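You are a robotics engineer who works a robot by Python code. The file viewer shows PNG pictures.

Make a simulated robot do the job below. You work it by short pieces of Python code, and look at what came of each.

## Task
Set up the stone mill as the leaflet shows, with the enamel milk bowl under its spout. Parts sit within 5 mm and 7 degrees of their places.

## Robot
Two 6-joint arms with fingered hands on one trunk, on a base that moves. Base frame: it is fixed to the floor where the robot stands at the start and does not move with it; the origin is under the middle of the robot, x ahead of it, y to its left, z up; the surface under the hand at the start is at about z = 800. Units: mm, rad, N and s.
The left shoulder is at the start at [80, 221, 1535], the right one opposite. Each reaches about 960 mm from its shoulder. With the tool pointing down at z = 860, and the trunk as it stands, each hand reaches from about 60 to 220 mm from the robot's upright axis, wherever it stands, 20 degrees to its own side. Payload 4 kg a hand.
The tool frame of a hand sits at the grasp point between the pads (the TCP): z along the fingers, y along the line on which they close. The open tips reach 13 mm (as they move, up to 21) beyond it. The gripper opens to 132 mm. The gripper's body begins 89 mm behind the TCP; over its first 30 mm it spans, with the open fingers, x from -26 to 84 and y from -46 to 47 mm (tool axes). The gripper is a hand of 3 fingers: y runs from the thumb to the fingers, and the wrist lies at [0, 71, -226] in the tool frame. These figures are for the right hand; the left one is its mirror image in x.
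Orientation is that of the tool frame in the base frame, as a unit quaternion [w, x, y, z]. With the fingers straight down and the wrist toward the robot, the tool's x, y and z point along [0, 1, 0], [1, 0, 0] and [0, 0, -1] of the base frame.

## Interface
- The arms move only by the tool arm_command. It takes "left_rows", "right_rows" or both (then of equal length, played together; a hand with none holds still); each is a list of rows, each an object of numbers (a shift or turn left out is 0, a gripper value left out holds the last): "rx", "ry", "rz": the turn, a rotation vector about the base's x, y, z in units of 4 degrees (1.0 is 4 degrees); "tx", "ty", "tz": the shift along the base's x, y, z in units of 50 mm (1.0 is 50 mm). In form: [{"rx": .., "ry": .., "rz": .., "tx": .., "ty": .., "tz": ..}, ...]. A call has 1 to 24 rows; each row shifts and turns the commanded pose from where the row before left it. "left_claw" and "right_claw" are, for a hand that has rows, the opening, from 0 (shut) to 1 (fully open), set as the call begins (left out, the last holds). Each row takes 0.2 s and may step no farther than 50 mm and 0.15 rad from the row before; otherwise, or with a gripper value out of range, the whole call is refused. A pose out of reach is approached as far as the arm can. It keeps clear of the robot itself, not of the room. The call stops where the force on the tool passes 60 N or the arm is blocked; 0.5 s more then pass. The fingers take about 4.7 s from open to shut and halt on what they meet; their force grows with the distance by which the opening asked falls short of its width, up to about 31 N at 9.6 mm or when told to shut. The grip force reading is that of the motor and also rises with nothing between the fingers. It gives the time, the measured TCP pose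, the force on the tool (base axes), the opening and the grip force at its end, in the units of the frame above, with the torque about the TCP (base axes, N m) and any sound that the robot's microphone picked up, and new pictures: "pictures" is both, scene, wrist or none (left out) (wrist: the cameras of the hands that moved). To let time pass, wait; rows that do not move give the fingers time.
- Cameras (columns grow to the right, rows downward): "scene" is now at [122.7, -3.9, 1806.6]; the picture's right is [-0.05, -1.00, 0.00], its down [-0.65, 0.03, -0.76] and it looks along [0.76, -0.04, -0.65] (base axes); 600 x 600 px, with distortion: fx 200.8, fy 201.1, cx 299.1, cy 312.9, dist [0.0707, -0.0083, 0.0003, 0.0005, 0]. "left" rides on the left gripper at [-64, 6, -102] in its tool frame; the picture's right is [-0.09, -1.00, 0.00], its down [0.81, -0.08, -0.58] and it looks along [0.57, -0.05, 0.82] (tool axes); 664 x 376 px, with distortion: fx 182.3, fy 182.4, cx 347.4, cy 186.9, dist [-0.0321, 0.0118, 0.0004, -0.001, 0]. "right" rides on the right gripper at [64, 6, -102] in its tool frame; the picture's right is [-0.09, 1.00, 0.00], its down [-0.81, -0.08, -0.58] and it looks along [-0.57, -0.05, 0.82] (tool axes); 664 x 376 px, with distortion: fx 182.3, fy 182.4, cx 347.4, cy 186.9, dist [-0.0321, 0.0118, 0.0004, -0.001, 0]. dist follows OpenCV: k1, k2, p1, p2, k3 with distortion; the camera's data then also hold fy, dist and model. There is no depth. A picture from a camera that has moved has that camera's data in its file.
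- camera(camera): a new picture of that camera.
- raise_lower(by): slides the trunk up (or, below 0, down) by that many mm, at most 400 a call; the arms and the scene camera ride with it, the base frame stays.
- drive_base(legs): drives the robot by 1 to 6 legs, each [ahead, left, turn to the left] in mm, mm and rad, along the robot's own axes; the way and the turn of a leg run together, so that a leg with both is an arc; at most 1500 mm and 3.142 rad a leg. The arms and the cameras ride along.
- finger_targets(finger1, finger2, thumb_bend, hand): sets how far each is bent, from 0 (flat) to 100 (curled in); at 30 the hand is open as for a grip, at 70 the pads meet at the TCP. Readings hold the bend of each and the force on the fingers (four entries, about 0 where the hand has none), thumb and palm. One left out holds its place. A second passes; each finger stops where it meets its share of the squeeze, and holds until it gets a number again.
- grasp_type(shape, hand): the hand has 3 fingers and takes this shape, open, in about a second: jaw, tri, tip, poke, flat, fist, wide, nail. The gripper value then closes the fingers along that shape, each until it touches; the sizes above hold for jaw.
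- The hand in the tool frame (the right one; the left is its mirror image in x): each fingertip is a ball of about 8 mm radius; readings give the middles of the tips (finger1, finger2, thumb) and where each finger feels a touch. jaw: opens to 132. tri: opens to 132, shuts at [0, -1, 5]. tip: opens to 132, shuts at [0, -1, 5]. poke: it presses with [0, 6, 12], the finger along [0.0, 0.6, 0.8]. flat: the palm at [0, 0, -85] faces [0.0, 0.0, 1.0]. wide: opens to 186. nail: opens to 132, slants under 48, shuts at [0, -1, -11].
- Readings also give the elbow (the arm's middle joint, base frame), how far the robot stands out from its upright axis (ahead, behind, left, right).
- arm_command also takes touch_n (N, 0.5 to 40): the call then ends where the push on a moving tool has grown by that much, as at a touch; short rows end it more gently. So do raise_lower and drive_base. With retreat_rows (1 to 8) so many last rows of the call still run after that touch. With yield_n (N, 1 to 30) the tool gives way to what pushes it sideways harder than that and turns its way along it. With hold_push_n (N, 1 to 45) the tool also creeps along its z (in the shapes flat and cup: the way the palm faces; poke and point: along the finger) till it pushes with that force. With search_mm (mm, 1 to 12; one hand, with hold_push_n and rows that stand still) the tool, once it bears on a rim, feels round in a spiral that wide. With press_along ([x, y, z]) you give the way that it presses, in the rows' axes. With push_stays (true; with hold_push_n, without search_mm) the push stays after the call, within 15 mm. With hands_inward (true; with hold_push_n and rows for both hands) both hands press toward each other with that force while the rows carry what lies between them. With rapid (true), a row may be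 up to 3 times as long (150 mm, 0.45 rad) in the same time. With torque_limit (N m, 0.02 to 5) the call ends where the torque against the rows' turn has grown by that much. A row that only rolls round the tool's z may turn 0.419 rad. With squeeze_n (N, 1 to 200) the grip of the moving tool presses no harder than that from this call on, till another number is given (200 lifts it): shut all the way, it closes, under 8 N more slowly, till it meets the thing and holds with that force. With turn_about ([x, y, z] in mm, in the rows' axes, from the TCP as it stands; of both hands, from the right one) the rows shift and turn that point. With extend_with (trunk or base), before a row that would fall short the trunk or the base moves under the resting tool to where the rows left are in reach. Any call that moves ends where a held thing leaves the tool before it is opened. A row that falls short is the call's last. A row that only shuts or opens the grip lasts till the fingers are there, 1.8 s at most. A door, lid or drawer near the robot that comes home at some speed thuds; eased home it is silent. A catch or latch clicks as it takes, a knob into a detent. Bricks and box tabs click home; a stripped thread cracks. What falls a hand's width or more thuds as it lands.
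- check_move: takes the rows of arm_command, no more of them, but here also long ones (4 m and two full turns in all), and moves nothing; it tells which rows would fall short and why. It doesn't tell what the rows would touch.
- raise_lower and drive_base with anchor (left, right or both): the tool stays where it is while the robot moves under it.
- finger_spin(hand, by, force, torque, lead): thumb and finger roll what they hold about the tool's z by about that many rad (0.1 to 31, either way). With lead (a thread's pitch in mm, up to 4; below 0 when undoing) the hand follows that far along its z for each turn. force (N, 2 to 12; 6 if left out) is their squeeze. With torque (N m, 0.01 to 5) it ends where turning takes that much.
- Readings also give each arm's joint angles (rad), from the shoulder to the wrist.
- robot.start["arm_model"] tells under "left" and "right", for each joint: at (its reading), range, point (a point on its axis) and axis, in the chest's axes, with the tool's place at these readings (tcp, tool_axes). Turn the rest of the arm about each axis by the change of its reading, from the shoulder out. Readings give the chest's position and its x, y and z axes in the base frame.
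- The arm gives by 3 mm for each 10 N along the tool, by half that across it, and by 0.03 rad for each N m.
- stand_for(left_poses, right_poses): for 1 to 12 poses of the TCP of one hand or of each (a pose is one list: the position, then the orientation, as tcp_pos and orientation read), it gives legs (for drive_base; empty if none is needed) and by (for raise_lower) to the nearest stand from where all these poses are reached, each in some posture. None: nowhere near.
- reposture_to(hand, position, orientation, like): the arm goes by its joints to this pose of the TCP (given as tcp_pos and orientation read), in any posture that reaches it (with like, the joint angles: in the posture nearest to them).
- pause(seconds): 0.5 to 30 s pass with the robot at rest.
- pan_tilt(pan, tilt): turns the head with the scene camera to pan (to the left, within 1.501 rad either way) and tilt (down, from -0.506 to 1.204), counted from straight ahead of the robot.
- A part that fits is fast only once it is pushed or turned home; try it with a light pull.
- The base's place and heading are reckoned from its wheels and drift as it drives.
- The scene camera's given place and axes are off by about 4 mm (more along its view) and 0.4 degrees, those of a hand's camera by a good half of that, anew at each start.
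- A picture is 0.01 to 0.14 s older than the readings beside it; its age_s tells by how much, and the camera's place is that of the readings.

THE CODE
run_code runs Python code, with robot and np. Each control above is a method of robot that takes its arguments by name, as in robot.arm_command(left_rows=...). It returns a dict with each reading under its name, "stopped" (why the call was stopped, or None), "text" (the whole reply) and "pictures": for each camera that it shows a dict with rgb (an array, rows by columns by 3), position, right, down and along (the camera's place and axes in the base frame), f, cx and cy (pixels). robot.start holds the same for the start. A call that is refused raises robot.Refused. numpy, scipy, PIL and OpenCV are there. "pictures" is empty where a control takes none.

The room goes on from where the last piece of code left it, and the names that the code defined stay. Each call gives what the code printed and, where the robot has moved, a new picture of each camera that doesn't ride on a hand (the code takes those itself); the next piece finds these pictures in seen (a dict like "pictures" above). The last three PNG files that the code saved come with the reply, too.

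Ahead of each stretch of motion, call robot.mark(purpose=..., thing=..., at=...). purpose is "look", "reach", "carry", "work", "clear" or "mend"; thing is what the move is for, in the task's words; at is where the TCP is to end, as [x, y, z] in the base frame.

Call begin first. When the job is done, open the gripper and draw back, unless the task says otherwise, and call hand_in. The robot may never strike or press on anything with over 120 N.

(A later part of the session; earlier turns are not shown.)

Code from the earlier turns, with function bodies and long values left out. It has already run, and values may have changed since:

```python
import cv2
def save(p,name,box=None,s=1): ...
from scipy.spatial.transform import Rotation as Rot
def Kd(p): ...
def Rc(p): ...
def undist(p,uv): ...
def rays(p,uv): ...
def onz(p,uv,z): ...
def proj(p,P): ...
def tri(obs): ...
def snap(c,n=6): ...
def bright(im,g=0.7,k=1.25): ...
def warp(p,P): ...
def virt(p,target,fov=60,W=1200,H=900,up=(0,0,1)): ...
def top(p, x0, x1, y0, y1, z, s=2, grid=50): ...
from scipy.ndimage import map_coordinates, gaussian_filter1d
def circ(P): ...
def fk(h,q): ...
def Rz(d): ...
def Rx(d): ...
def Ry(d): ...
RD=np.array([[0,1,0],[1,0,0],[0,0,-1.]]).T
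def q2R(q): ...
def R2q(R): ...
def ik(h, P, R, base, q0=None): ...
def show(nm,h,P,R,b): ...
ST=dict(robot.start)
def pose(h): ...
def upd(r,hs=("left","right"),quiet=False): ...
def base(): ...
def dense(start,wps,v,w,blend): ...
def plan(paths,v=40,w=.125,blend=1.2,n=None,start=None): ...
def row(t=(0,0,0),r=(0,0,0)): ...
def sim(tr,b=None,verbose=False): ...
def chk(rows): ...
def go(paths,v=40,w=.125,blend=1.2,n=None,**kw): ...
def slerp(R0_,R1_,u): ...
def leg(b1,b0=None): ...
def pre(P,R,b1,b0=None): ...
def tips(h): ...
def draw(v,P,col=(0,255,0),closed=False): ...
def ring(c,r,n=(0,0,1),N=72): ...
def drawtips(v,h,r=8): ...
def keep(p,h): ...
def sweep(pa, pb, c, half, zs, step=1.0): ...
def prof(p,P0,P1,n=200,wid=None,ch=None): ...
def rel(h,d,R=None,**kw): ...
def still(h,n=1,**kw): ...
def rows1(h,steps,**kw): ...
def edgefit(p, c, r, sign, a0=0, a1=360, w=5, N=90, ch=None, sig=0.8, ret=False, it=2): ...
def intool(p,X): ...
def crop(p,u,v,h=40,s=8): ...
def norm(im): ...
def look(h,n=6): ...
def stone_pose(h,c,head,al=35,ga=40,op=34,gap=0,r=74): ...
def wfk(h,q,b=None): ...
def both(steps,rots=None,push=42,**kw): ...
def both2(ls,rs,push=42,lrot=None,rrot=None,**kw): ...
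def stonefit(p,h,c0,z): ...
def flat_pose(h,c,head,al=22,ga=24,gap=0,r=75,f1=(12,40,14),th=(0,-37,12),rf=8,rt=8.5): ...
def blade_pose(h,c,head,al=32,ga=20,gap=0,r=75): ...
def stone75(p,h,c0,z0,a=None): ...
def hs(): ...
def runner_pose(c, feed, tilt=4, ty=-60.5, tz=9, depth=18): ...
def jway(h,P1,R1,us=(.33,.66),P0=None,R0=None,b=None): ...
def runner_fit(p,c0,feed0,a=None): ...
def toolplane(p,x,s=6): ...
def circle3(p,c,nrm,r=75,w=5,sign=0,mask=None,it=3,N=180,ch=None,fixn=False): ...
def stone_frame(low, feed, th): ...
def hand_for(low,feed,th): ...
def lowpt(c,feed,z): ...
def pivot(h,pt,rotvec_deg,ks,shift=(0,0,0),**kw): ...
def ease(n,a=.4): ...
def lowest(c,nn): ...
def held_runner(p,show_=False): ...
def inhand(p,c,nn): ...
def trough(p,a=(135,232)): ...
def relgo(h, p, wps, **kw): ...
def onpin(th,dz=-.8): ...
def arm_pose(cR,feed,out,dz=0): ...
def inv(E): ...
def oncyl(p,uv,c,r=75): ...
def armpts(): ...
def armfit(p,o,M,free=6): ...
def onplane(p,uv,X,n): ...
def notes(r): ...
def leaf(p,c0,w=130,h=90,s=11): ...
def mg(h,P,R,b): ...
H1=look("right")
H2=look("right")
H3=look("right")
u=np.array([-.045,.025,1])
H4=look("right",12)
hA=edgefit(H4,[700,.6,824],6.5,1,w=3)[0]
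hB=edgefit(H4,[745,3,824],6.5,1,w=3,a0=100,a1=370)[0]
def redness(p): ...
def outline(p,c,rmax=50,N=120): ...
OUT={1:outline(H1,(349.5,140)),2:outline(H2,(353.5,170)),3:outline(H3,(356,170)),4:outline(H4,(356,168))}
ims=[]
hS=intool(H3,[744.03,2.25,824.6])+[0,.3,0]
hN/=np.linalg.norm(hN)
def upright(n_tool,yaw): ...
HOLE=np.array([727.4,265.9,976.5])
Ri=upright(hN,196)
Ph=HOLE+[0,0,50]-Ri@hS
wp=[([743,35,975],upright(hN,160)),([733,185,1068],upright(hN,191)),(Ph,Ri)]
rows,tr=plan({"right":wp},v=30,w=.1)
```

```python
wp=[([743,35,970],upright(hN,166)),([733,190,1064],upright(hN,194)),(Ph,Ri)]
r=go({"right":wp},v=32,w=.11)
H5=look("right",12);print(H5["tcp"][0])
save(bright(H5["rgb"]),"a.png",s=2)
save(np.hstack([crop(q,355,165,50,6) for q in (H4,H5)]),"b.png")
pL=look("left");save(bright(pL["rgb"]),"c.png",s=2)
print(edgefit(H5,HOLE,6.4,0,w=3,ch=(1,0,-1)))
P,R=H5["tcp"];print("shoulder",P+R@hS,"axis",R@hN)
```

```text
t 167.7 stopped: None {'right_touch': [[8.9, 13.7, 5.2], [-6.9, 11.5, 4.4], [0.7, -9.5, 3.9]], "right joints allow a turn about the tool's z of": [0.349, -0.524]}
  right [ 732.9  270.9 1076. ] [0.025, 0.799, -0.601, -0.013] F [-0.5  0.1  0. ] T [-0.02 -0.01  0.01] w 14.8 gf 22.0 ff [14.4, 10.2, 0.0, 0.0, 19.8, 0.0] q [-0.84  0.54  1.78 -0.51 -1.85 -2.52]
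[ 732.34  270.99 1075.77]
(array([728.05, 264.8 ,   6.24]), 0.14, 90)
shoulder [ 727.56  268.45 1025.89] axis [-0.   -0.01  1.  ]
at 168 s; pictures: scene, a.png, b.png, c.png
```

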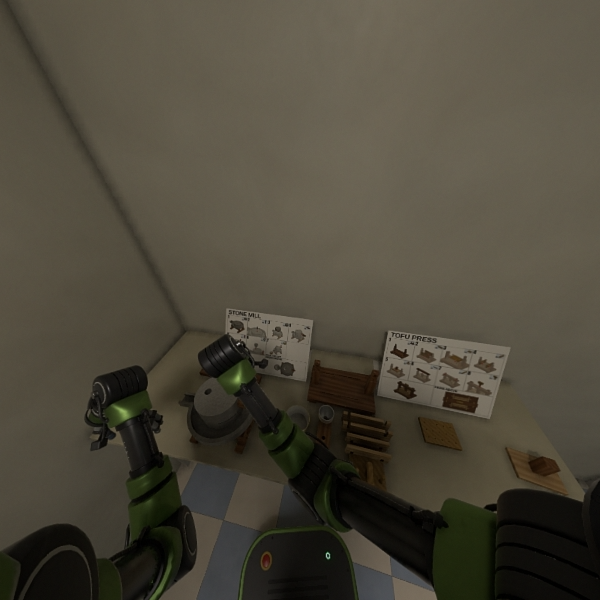

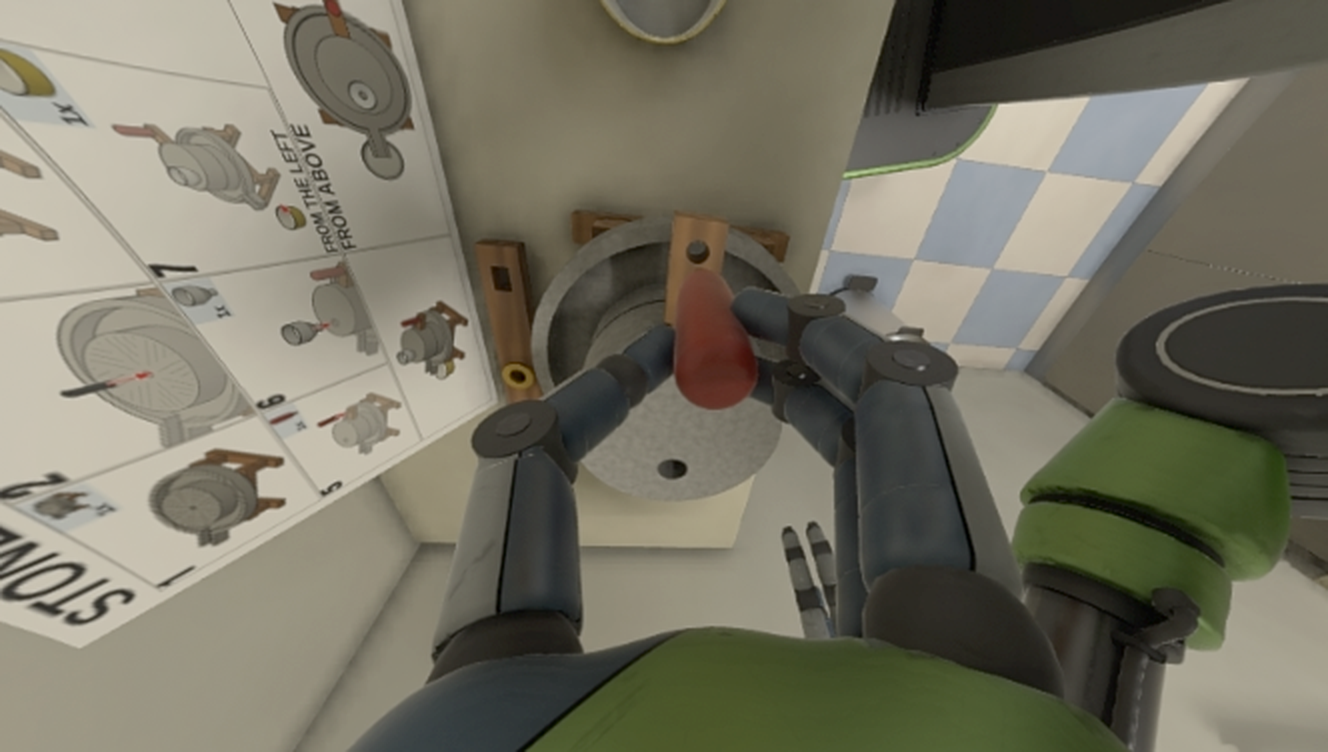

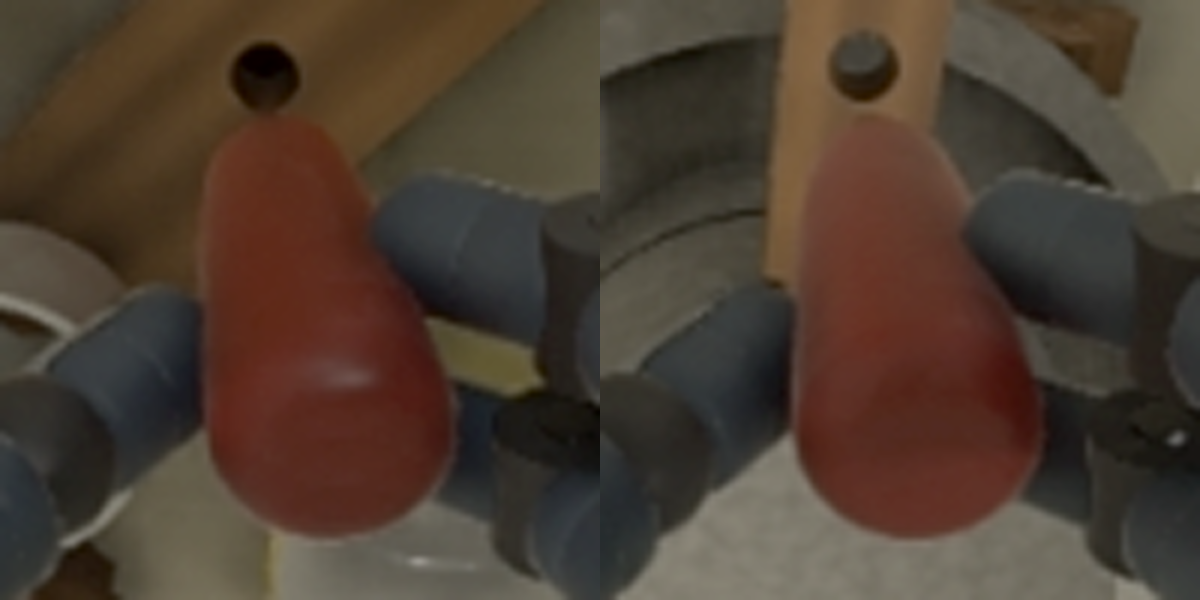

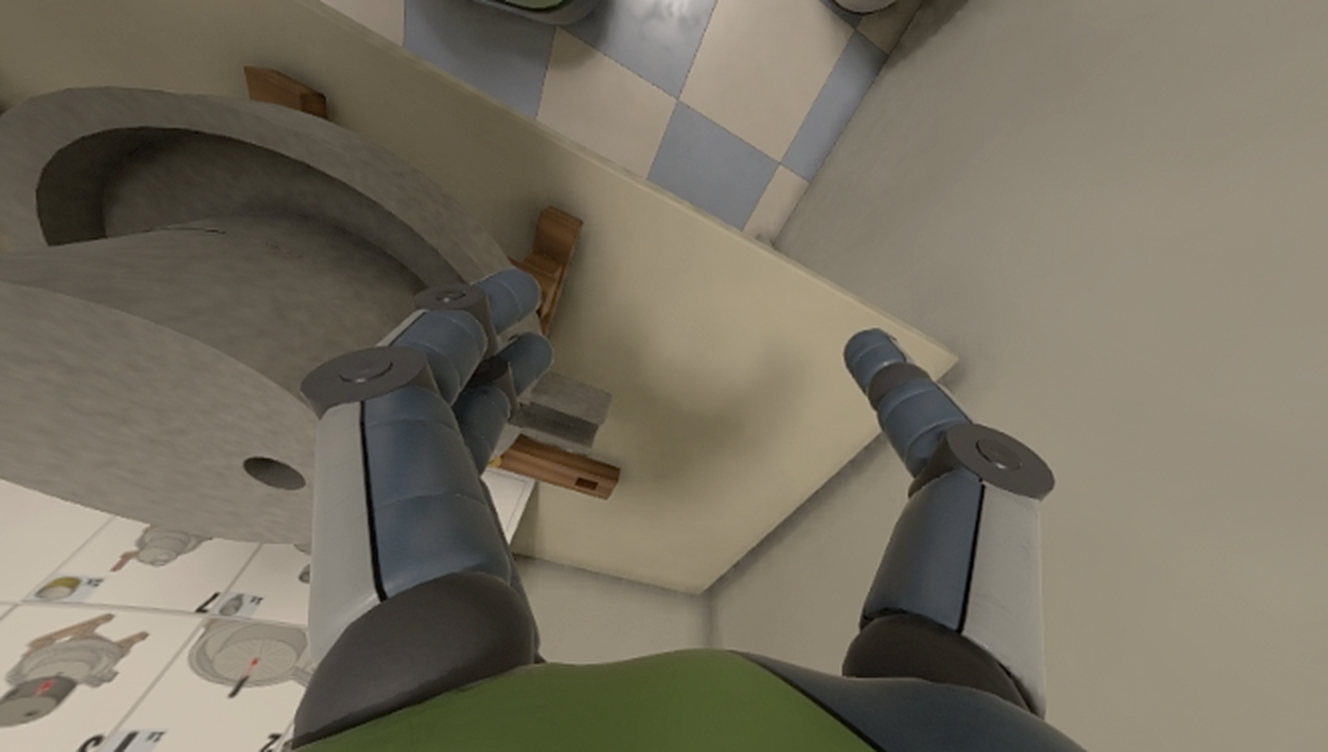

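```python
hN2=np.array([hN[0],hN[1]-.014,hN[2]]);hN2/=np.linalg.norm(hN2);hS2=hS+[0,.2,0]
Ri=upright(hN2,196);HOLE=np.array([728.05,264.8,976.5])
r=relgo("right",H5,[(HOLE+[0,0,26]-Ri@hS2,Ri)],v=14)
H6=look("right",8);P,R=H6["tcp"];print("shoulder",P+R@hS2,"axis",R@hN2)
a=top(H5,700,760,235,295,976.5,s=10,grid=10);b_=top(H6,700,760,235,295,976.5,s=10,grid=10)
save(np.hstack([a,b_]),"a.png")
print(edgefit(H6,HOLE,6.3,0,w=2.5,a0=190,a1=380,ch=(1,0,-1)),edgefit(H5,HOLE,6.3,0,w=2.5,a0=190,a1=380,ch=(1,0,-1)))
```

```text
t 169.1 stopped: None {'right_touch': [[8.6, 13.9, 4.6], [-7.1, 11.6, 3.7], [1.1, -9.3, 4.1]], "right joints allow a turn about the tool's z of": [0.524, -0.524]}
  right [ 732.   267.3 1053.4] [0.022, 0.8, -0.6, -0.01] F [-0.3 -0.1  0. ] T [-0.03  0.01 -0.01] w 14.8 gf 21.9 ff [14.3, 10.2, 0.1, 0.1, 19.9, 0.0] q [-0.84  0.49  1.78 -0.51 -1.8  -2.5 ]
shoulder [ 727.04  265.11 1002.89] axis [ 0. -0.  1.]
(array([727.79, 266.46,   7.29]), 0.14, 76) (array([728.09, 264.66,   6.15]), 0.15, 90)
at 169 s; pictures: scene, a.png
```

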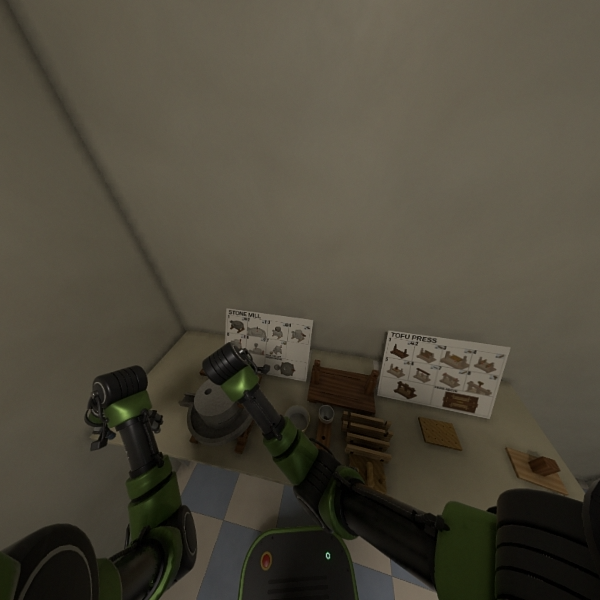

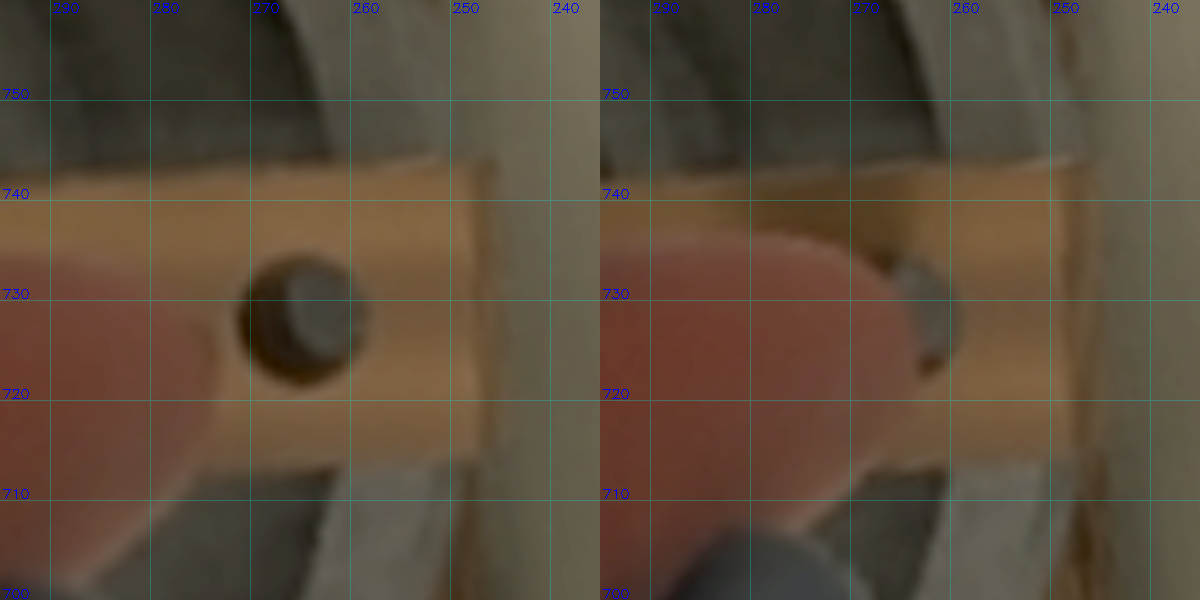

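```python
r=rows1("right",[[.9,.3,-2.5]]+[[0,0,-2.5]]*11,touch_n=4)
notes(r)
H7=look("right",8);P,R=H7["tcp"];print("shoulder",P+R@hS2,"axis",R@hN2)
save(np.hstack([crop(q,355,165,60,6) for q in (H6,H7)]),"a.png")
```

```text
t 172.7 stopped: stopped in row 12 (right hand): the force on the tool changed by as much as was asked; the commanded pose now lies on the row's line, as far along as the tool got {'right_touch': [[8.9, 14.1, 5.1], [-6.6, 10.3, 4.9], [1.4, -9.2, 3.9]], "right joints allow a turn about the tool's z of": [0.524, -0.524], 'stopped in row 12 (right hand)': "the force on the tool changed by as much as was asked; the commanded pose now lies on the row's line, as far along as the tool got"}
  right [ 733.   265.8 1022.9] [0.023, 0.8, -0.6, -0.009] F [ 0.1 -0.7  0.3] T [-0.02  0.01  0.03] w 15.3 gf 30.8 ff [20.7, 14.5, 0.0, 0.0, 29.0, 0.0] q [-0.84  0.46  1.75 -0.5  -1.74 -2.47]
["stopped in row 12 (right hand): the force on the tool changed by as much as was asked; the commanded pose now lies on the row's line, as far along as the tool got"]
shoulder [728.39 264.14 973.53] axis [ 0. -0.  1.]
at 173 s; pictures: scene, a.png
```

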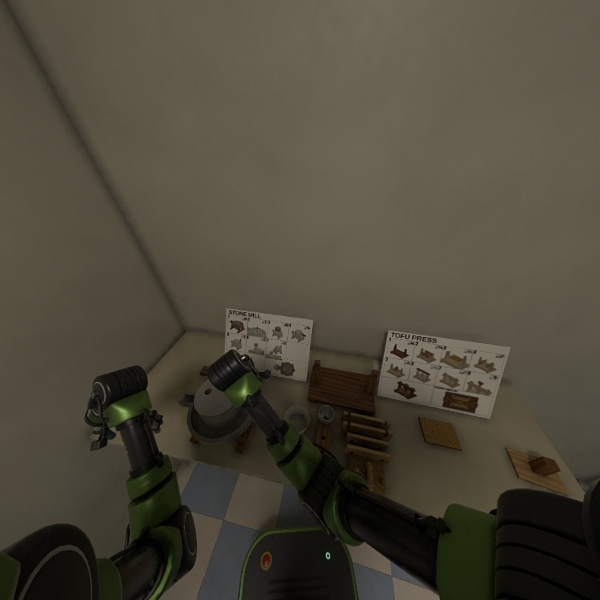

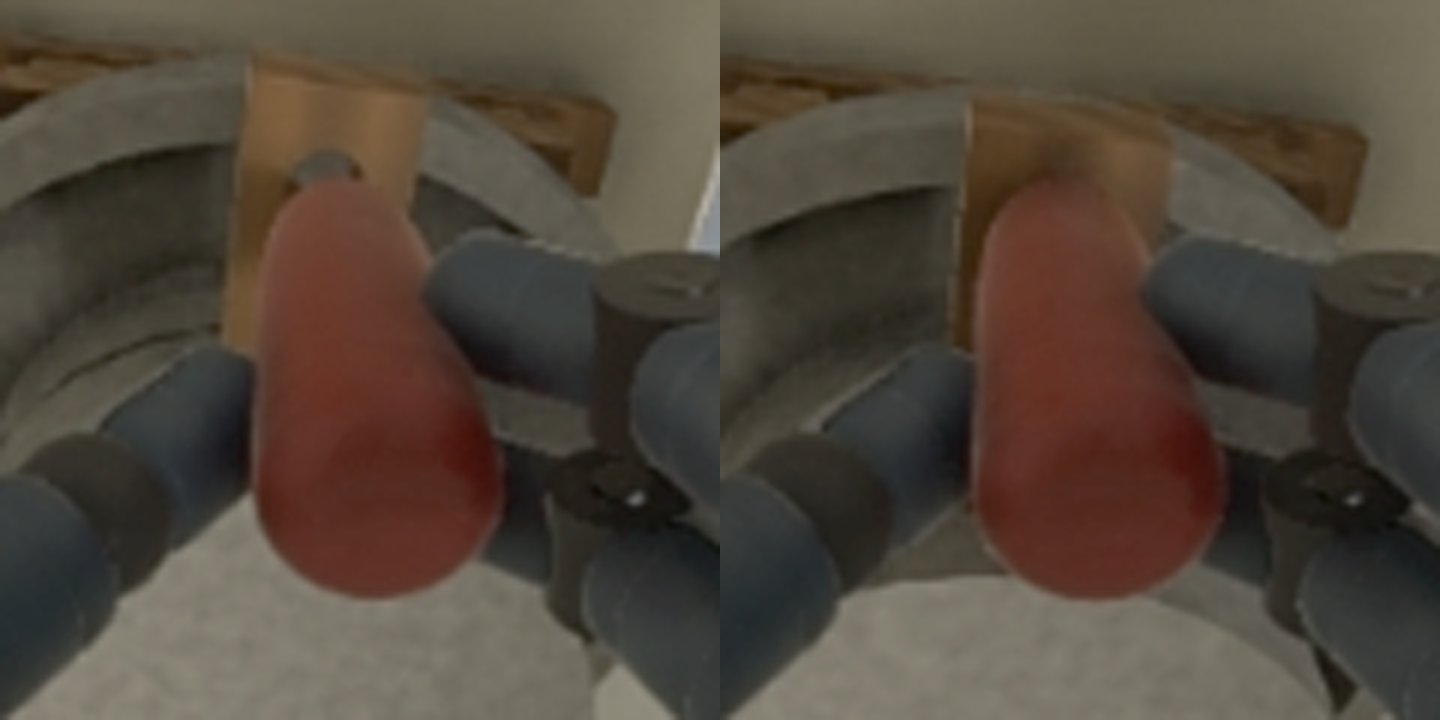

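```python
robot.mark(purpose="work",thing="red handle",at=[733,266,1022])
r=still("right",6,hold_push_n=10,press_along=[0,0,-1])
notes(r)
H8=look("right",8);P,R=H8["tcp"];print("shoulder",P+R@hS2,"axis",R@hN2)
save(np.hstack([crop(q,355,165,60,6) for q in (H7,H8)]),"a.png")
```

```text
t 174.0 stopped: None {'left_mean force': [-0.11, -0.03, 0.15], 'right_mean force': [-0.28, 0.27, 8.17], 'right_touch': [[9.2, 14.3, 4.4], [-7.2, 10.3, 4.4], [1.0, -9.3, 4.2]], "right joints allow a turn about the tool's z of": [0.524, -0.524]}
  right [ 734.   265.8 1022.7] [0.02, 0.8, -0.6, -0.01] F [-0.3  1.2 10. ] T [-0.03  0.01 -0.01] w 15.6 gf 31.3 ff [21.6, 16.4, 0.1, 0.0, 31.0, 0.0] q [-0.84  0.45  1.75 -0.5  -1.73 -2.47]
[]
shoulder [729.23 264.39 973.26] axis [-0.   -0.01  1.  ]
at 174 s; pictures: scene, a.png
```

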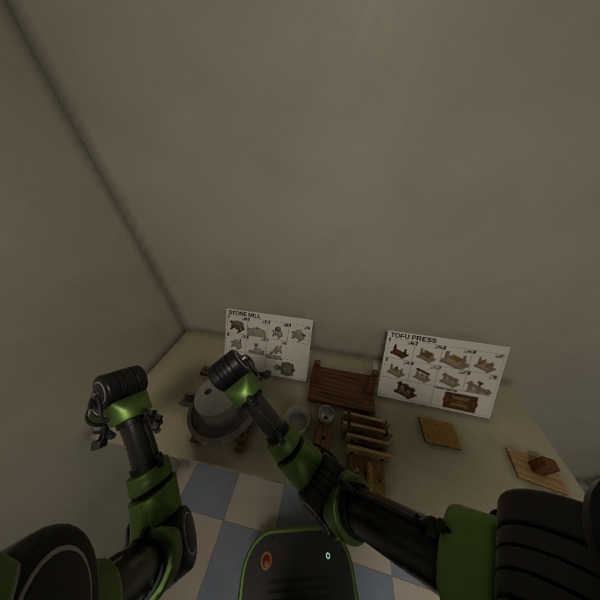

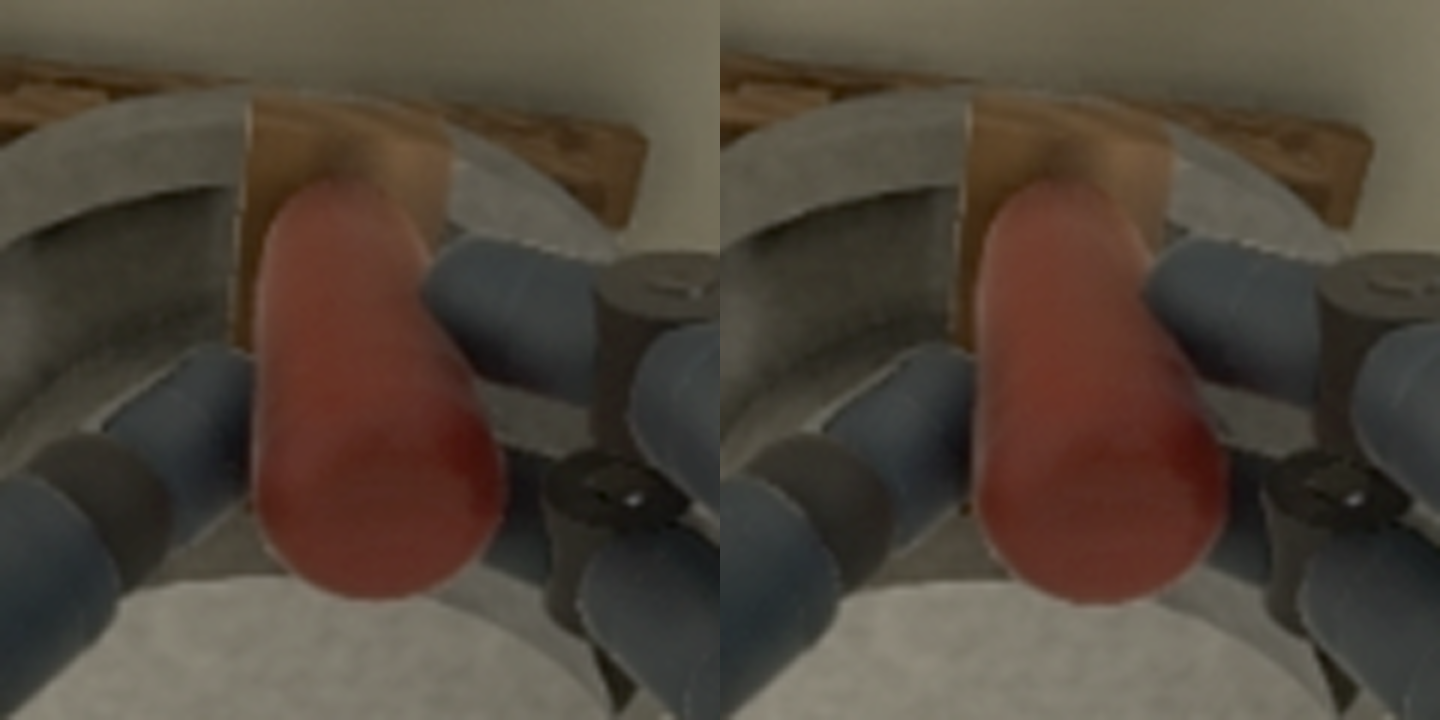

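```python
robot.mark(purpose="clear",thing="red handle",at=[734,262,1068])
r=rows1("right",[[0,0,2.5],[0,0,0],[0,0,0],[0,0,0]],right_claw=44/132)
H9=look("right",8)
save(np.hstack([crop(q,355,165,60,6) for q in (H8,H9)]),"a.png")
print("top",edgefit(H9,[729,264.5,1043.3],11.5,-1,a0=30,a1=180,w=4,ch=(1,-1,0)))
ims=[]
for q in (H1,H2,H4): ims.append(top(q,770,860,-40,50,875,s=6,grid=10))
save(np.hstack(ims),"b.png")
```

```text
t 175.2 stopped: None {'left_mean force': [0.02, 0.1, 0.03], 'right_mean force': [0.11, 0.12, 1.24], "right joints allow a turn about the tool's z of": [0.524, -0.524]}
  right [ 733.   266.8 1021.4] [0.022, 0.799, -0.6, -0.01] F [-0.4  1.1 -0.1] T [ 0.   -0.03 -0.01] w 43.8 gf 0.1 ff [0.0, 0.1, 0.0, 0.1, 0.0, 0.0] q [-0.84  0.45  1.75 -0.5  -1.73 -2.47]
top (array([729.41, 264.81,  11.28]), 0.08, 90)
at 175 s; pictures: scene, a.png, b.png
```

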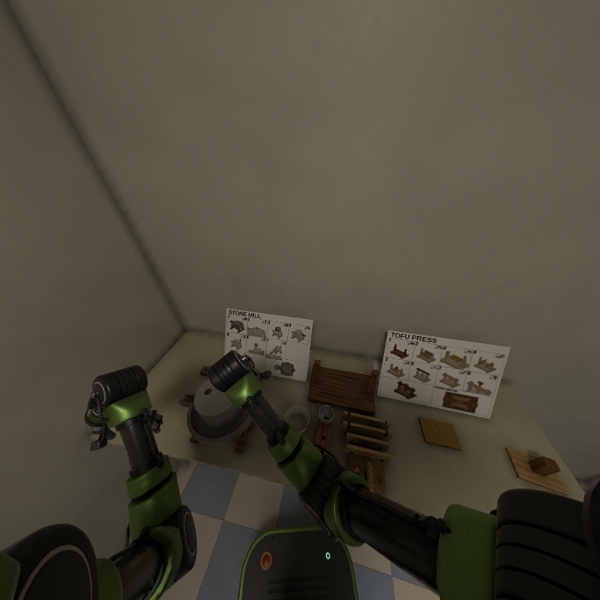

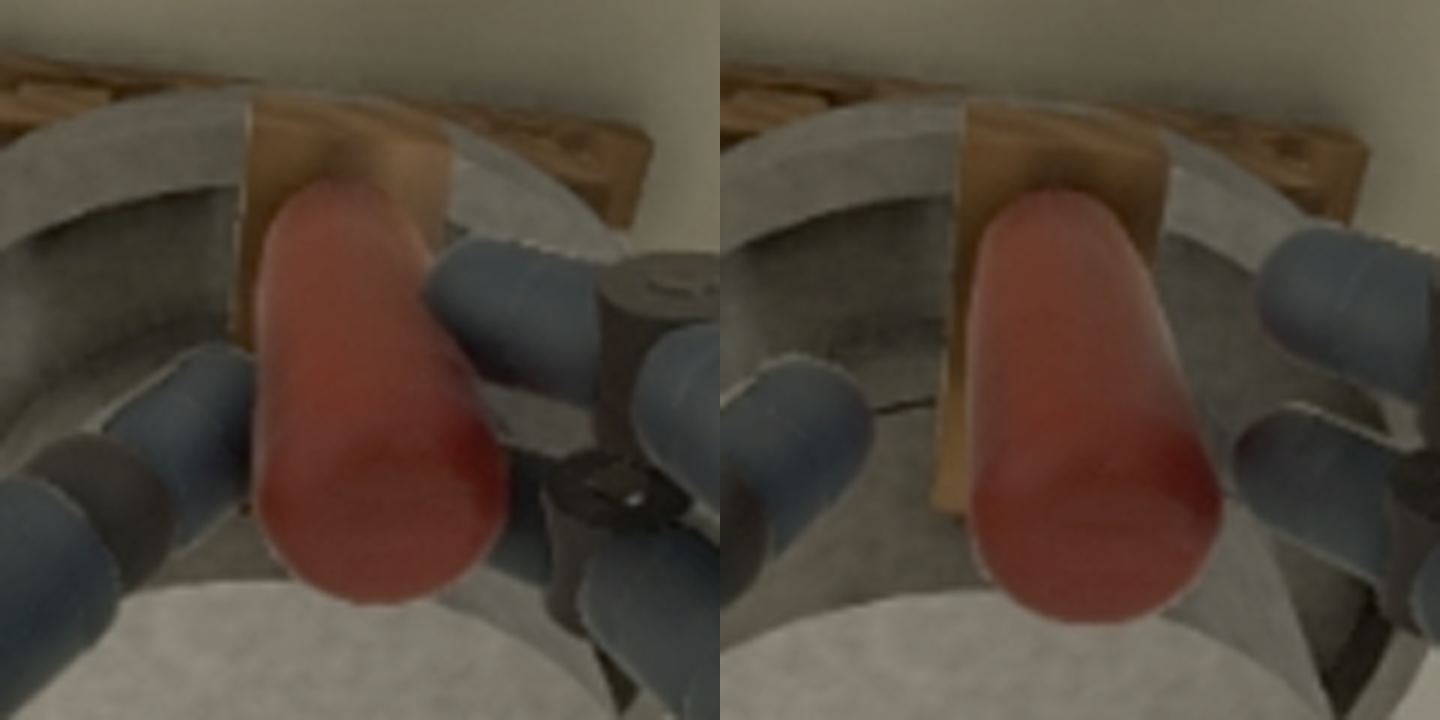

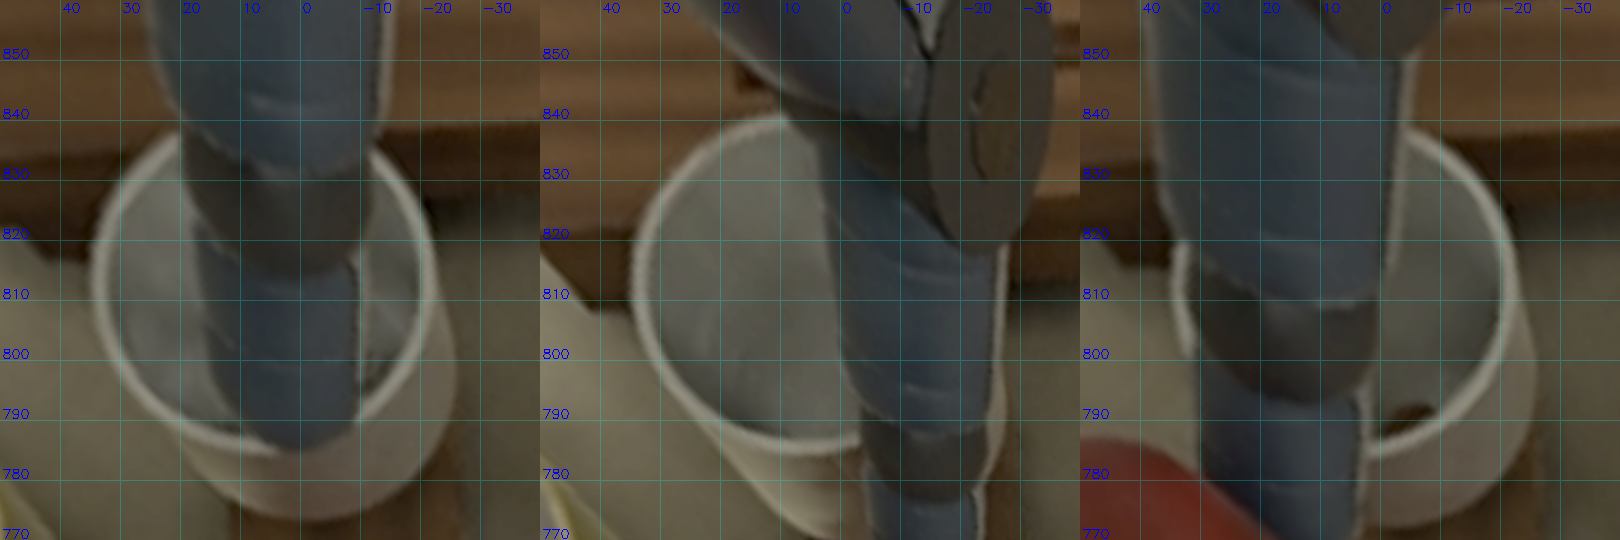

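```python
P,R=pose("right")
Rg=Rz(135)@RD
wp=[(P+[2,-14,36],None),([752,200,1056],Rz(196)@RD),([790,75,975],Rz(166)@RD),([811,12,925],Rz(142)@RD),([813,5.8,903],Rg)]
rows,tr=plan({"right":wp},v=36,w=.125);sim(tr);chk(rows)
print([p[0].round() for p in tr["right"]])
```

```text
sim right rows 13 worst err 0.0 min margin 0.15 [-0.42  0.05  1.93 -0.73 -1.86 -1.88]
every row is in reach
right fingertips at the last pose, as now bent (base frame): [[783.0, 19.0, 898.0], [801.0, 35.0, 898.0], [835.0, -16.0, 899.0]]
[array([ 733.,  267., 1021.]), array([ 734.,  262., 1035.]), array([ 739.,  243., 1048.]), array([ 747.,  216., 1053.]), array([ 756.,  185., 1044.]), array([ 765.,  156., 1027.]), array([ 774.,  127., 1009.]), array([783.,  99., 990.]), array([791.,  74., 973.]), array([797.,  53., 957.]), array([804.,  34., 943.]), array([809.,  19., 926.]), array([812.,   8., 912.]), array([813.,   6., 903.])]
at 175 s; pictures: scene
```

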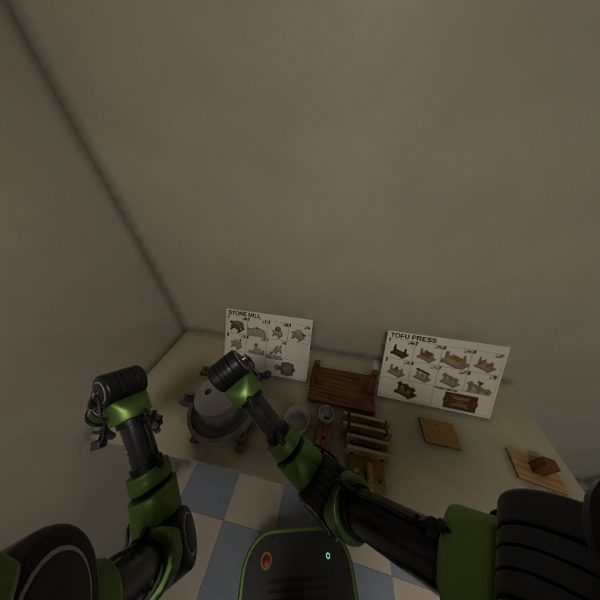

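```python
robot.mark(purpose="reach",thing="hopper",at=[813,6,868])
r=go({"right":wp},v=36,right_claw=76/132)
G1=look("right",8);print(G1["tcp"][0])
save(bright(G1["rgb"]),"a.png",s=2)
save(top(G1,760,870,-50,60,875,s=8,grid=10),"b.png")
print(circle3(G1,[812.5,6.3,875],[0,0,1.],r=28.5,w=3,sign=-1,fixn=True))
print(edgefit(G1,[812.5,6.3,875],28.5,-1,w=2.5))
S1=snap("scene",10);save(top(S1,550,900,200,650,994,s=2.5),"c.png")
```

```text
t 178.9 stopped: None {"right joints allow a turn about the tool's z of": [0.175, -1.222]}
  right [812.4   6.  903.1] [-0.002, -0.381, 0.925, 0.0] F [-0.6  0.  -0.2] T [-0.01  0.    0.03] w 75.6 gf 0.0 ff [0.0, 0.1, 0.0, 0.0, 0.0, 0.0] q [-0.42  0.05  1.92 -0.73 -1.85 -1.87]
[811.92   5.72 902.76]
(array([812.4 ,   5.91, 875.97]), array([0., 0., 1.]), 0.14, 157)
(array([812.73,   6.22,  28.76]), 0.12, 80)
at 179 s; pictures: scene, a.png, b.png, c.png
```

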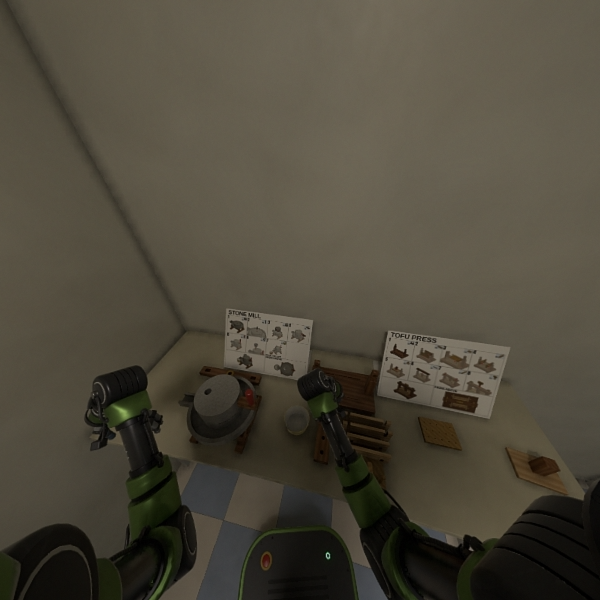

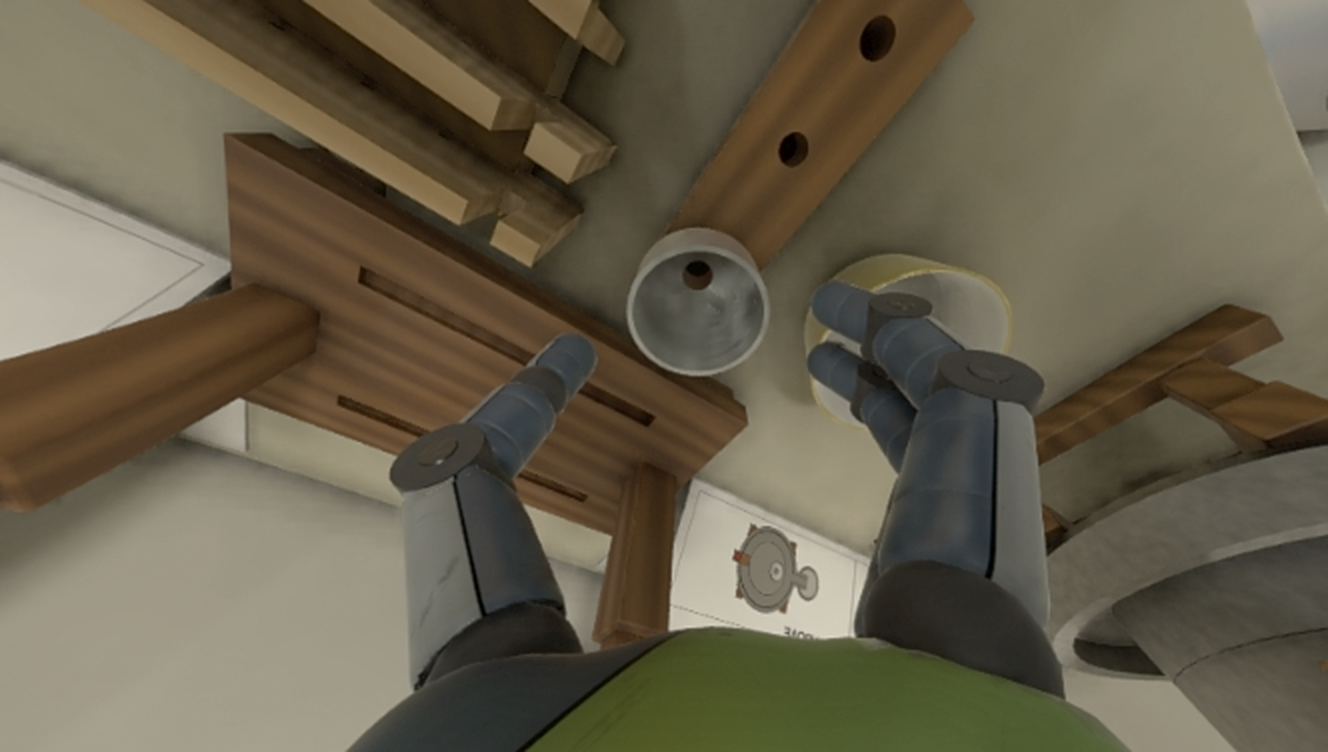

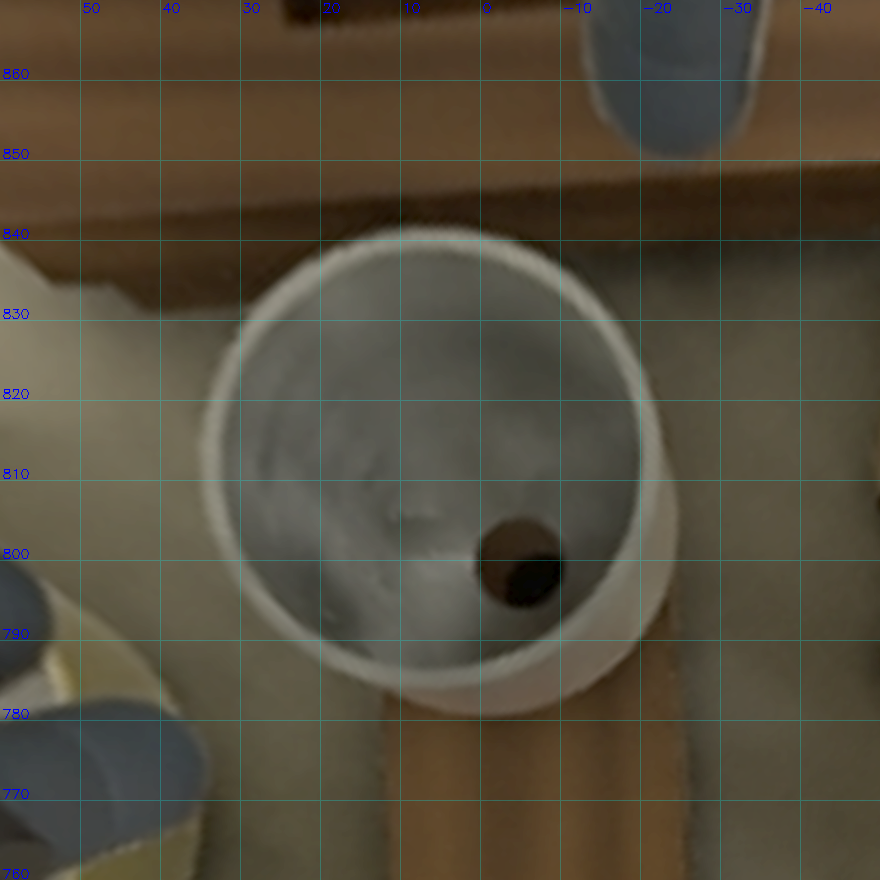

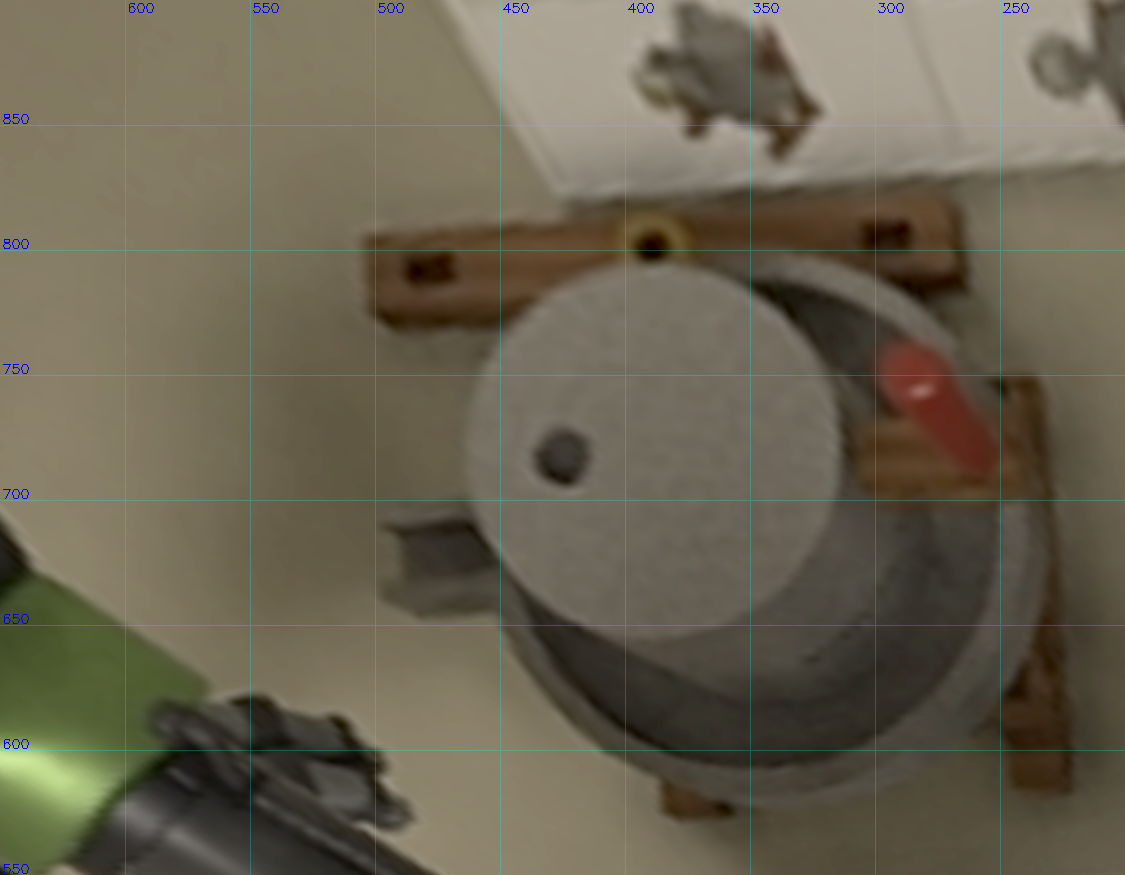

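```python
Pg=np.array([812.6,6.1,868.5])-.9*Rg[:,1]
r=relgo("right",G1,[(Pg,Rg)],v=16,right_claw=69/132)
G2=look("right",8);print(G2["tcp"][0])
c2=circle3(G2,[812.5,6.1,875.5],[0,0,1.],r=28.5,w=3,sign=-1,fixn=True);print(c2,intool(G2,c2[0]))
print(edgefit(G2,[812.5,6.3,875],28.5,-1,w=2.5))
save(bright(G2["rgb"]),"a.png",s=2)
```

```text
t 180.2 stopped: None {"right joints allow a turn about the tool's z of": [0.349, -1.222]}
  right [815.8   6.7 868.9] [-0.002, -0.381, 0.925, 0.0] F [-0.8  0.3  0.3] T [-0.01  0.04  0.01] w 68.4 gf 0.0 ff [0.1, 0.1, 0.1, 0.0, 0.1, 0.1] q [-0.41  0.04  1.84 -0.71 -1.77 -1.81]
[814.82   6.43 868.59]
(array([813.27,   6.45, 875.02]), array([0., 0., 1.]), 0.17, 142) [ 1.12  1.12 -6.42]
(array([813.26,   6.46,  28.53]), 0.12, 72)
at 180 s; pictures: scene, a.png
```

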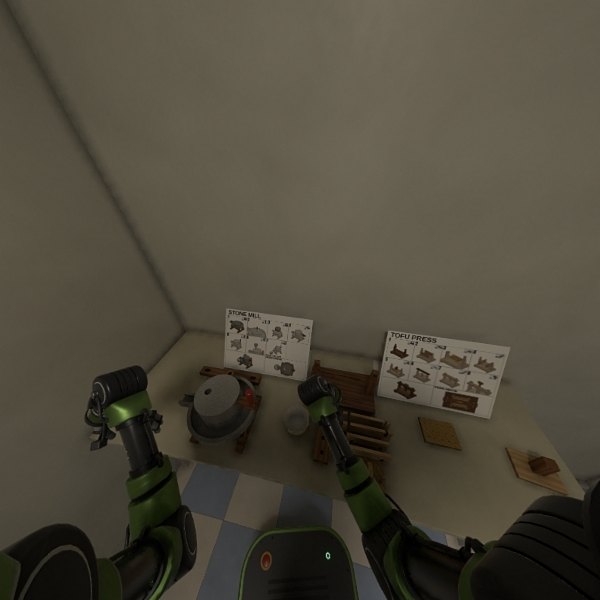

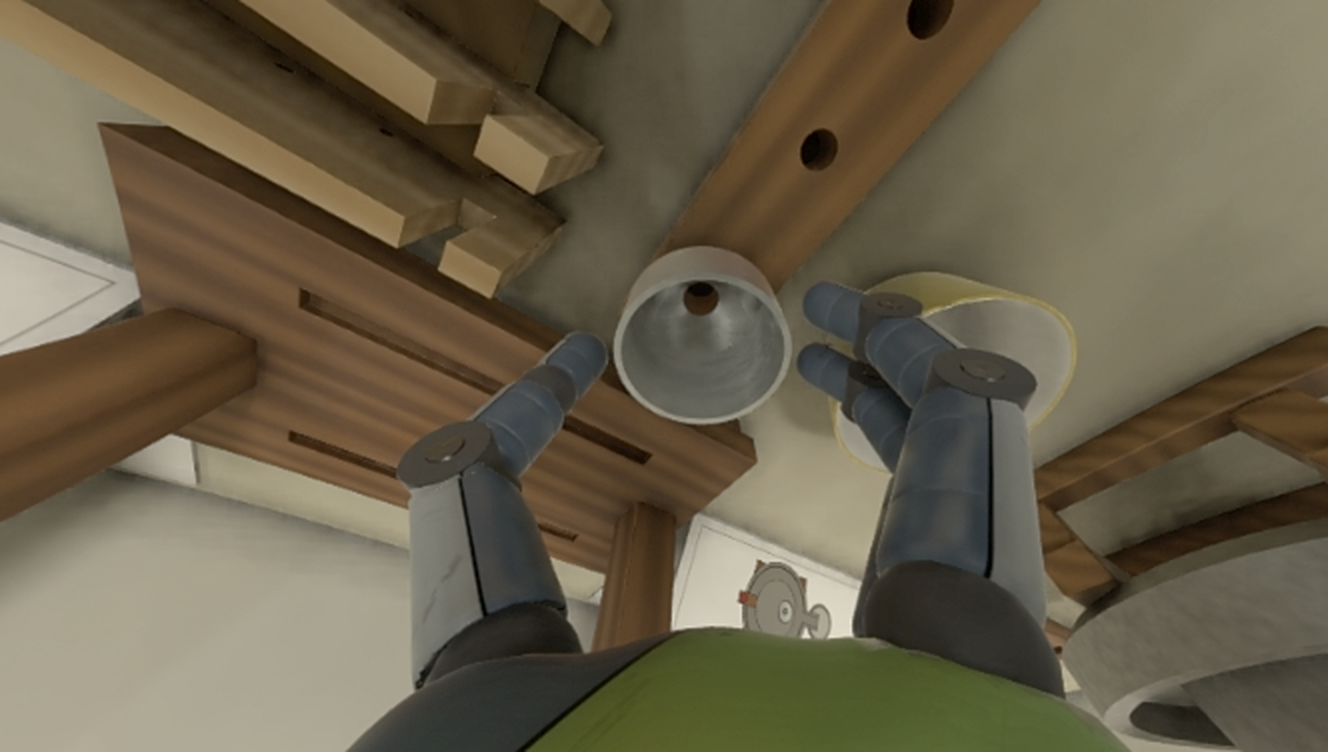

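```python
r=rows1("right",[1.0*Rg[:,0],[0,0,0],[0,0,0],[0,0,0]],right_claw=0,squeeze_n=16)
print(ST["right_fingertips"])
G3=look("right",10);print(G3["tcp"][0])
for q in (G2,G3):
    c=circle3(q,[813,6.3,875],[0,0,1.],r=28.5,w=3,sign=-1);print(c,intool(q,c[0]))
save(np.hstack([crop(q,351,168,60,6) for q in (G2,G3)]),"a.png")
```

```text
t 182.0 stopped: None {'left_mean force': [-0.09, -0.05, 0.09], 'right_mean force': [0.12, 0.42, -0.34], 'right_touch': [[8.4, 29.5, 5.0], [-8.7, 27.9, 4.5], [0.0, -26.9, 4.5]], "right joints allow a turn about the tool's z of": [0.349, -1.222]}
  right [813.9   5.  870.3] [-0.002, -0.381, 0.925, 0.0] F [ 0.4  0.4 -0.2] T [ 0.03 -0.01  0.02] w 49.8 gf 15.8 ff [8.1, 8.0, 0.0, 0.1, 16.0, 0.0] q [-0.41  0.03  1.85 -0.71 -1.77 -1.81]
[[11.2, 33.7, 5.4], [-13.0, 33.3, 4.4], [0.1, -33.4, 3.4]]
[814.07   5.17 869.33]
(array([813.27,   6.4 , 874.97]), array([-0., -0.,  1.]), 0.17, 142) [ 1.15  1.08 -6.37]
(array([812.31,   6.95, 876.29]), array([-0.01,  0.01,  1.  ]), 0.14, 125) [ 0.02  2.52 -6.95]
at 182 s; pictures: scene, a.png
```

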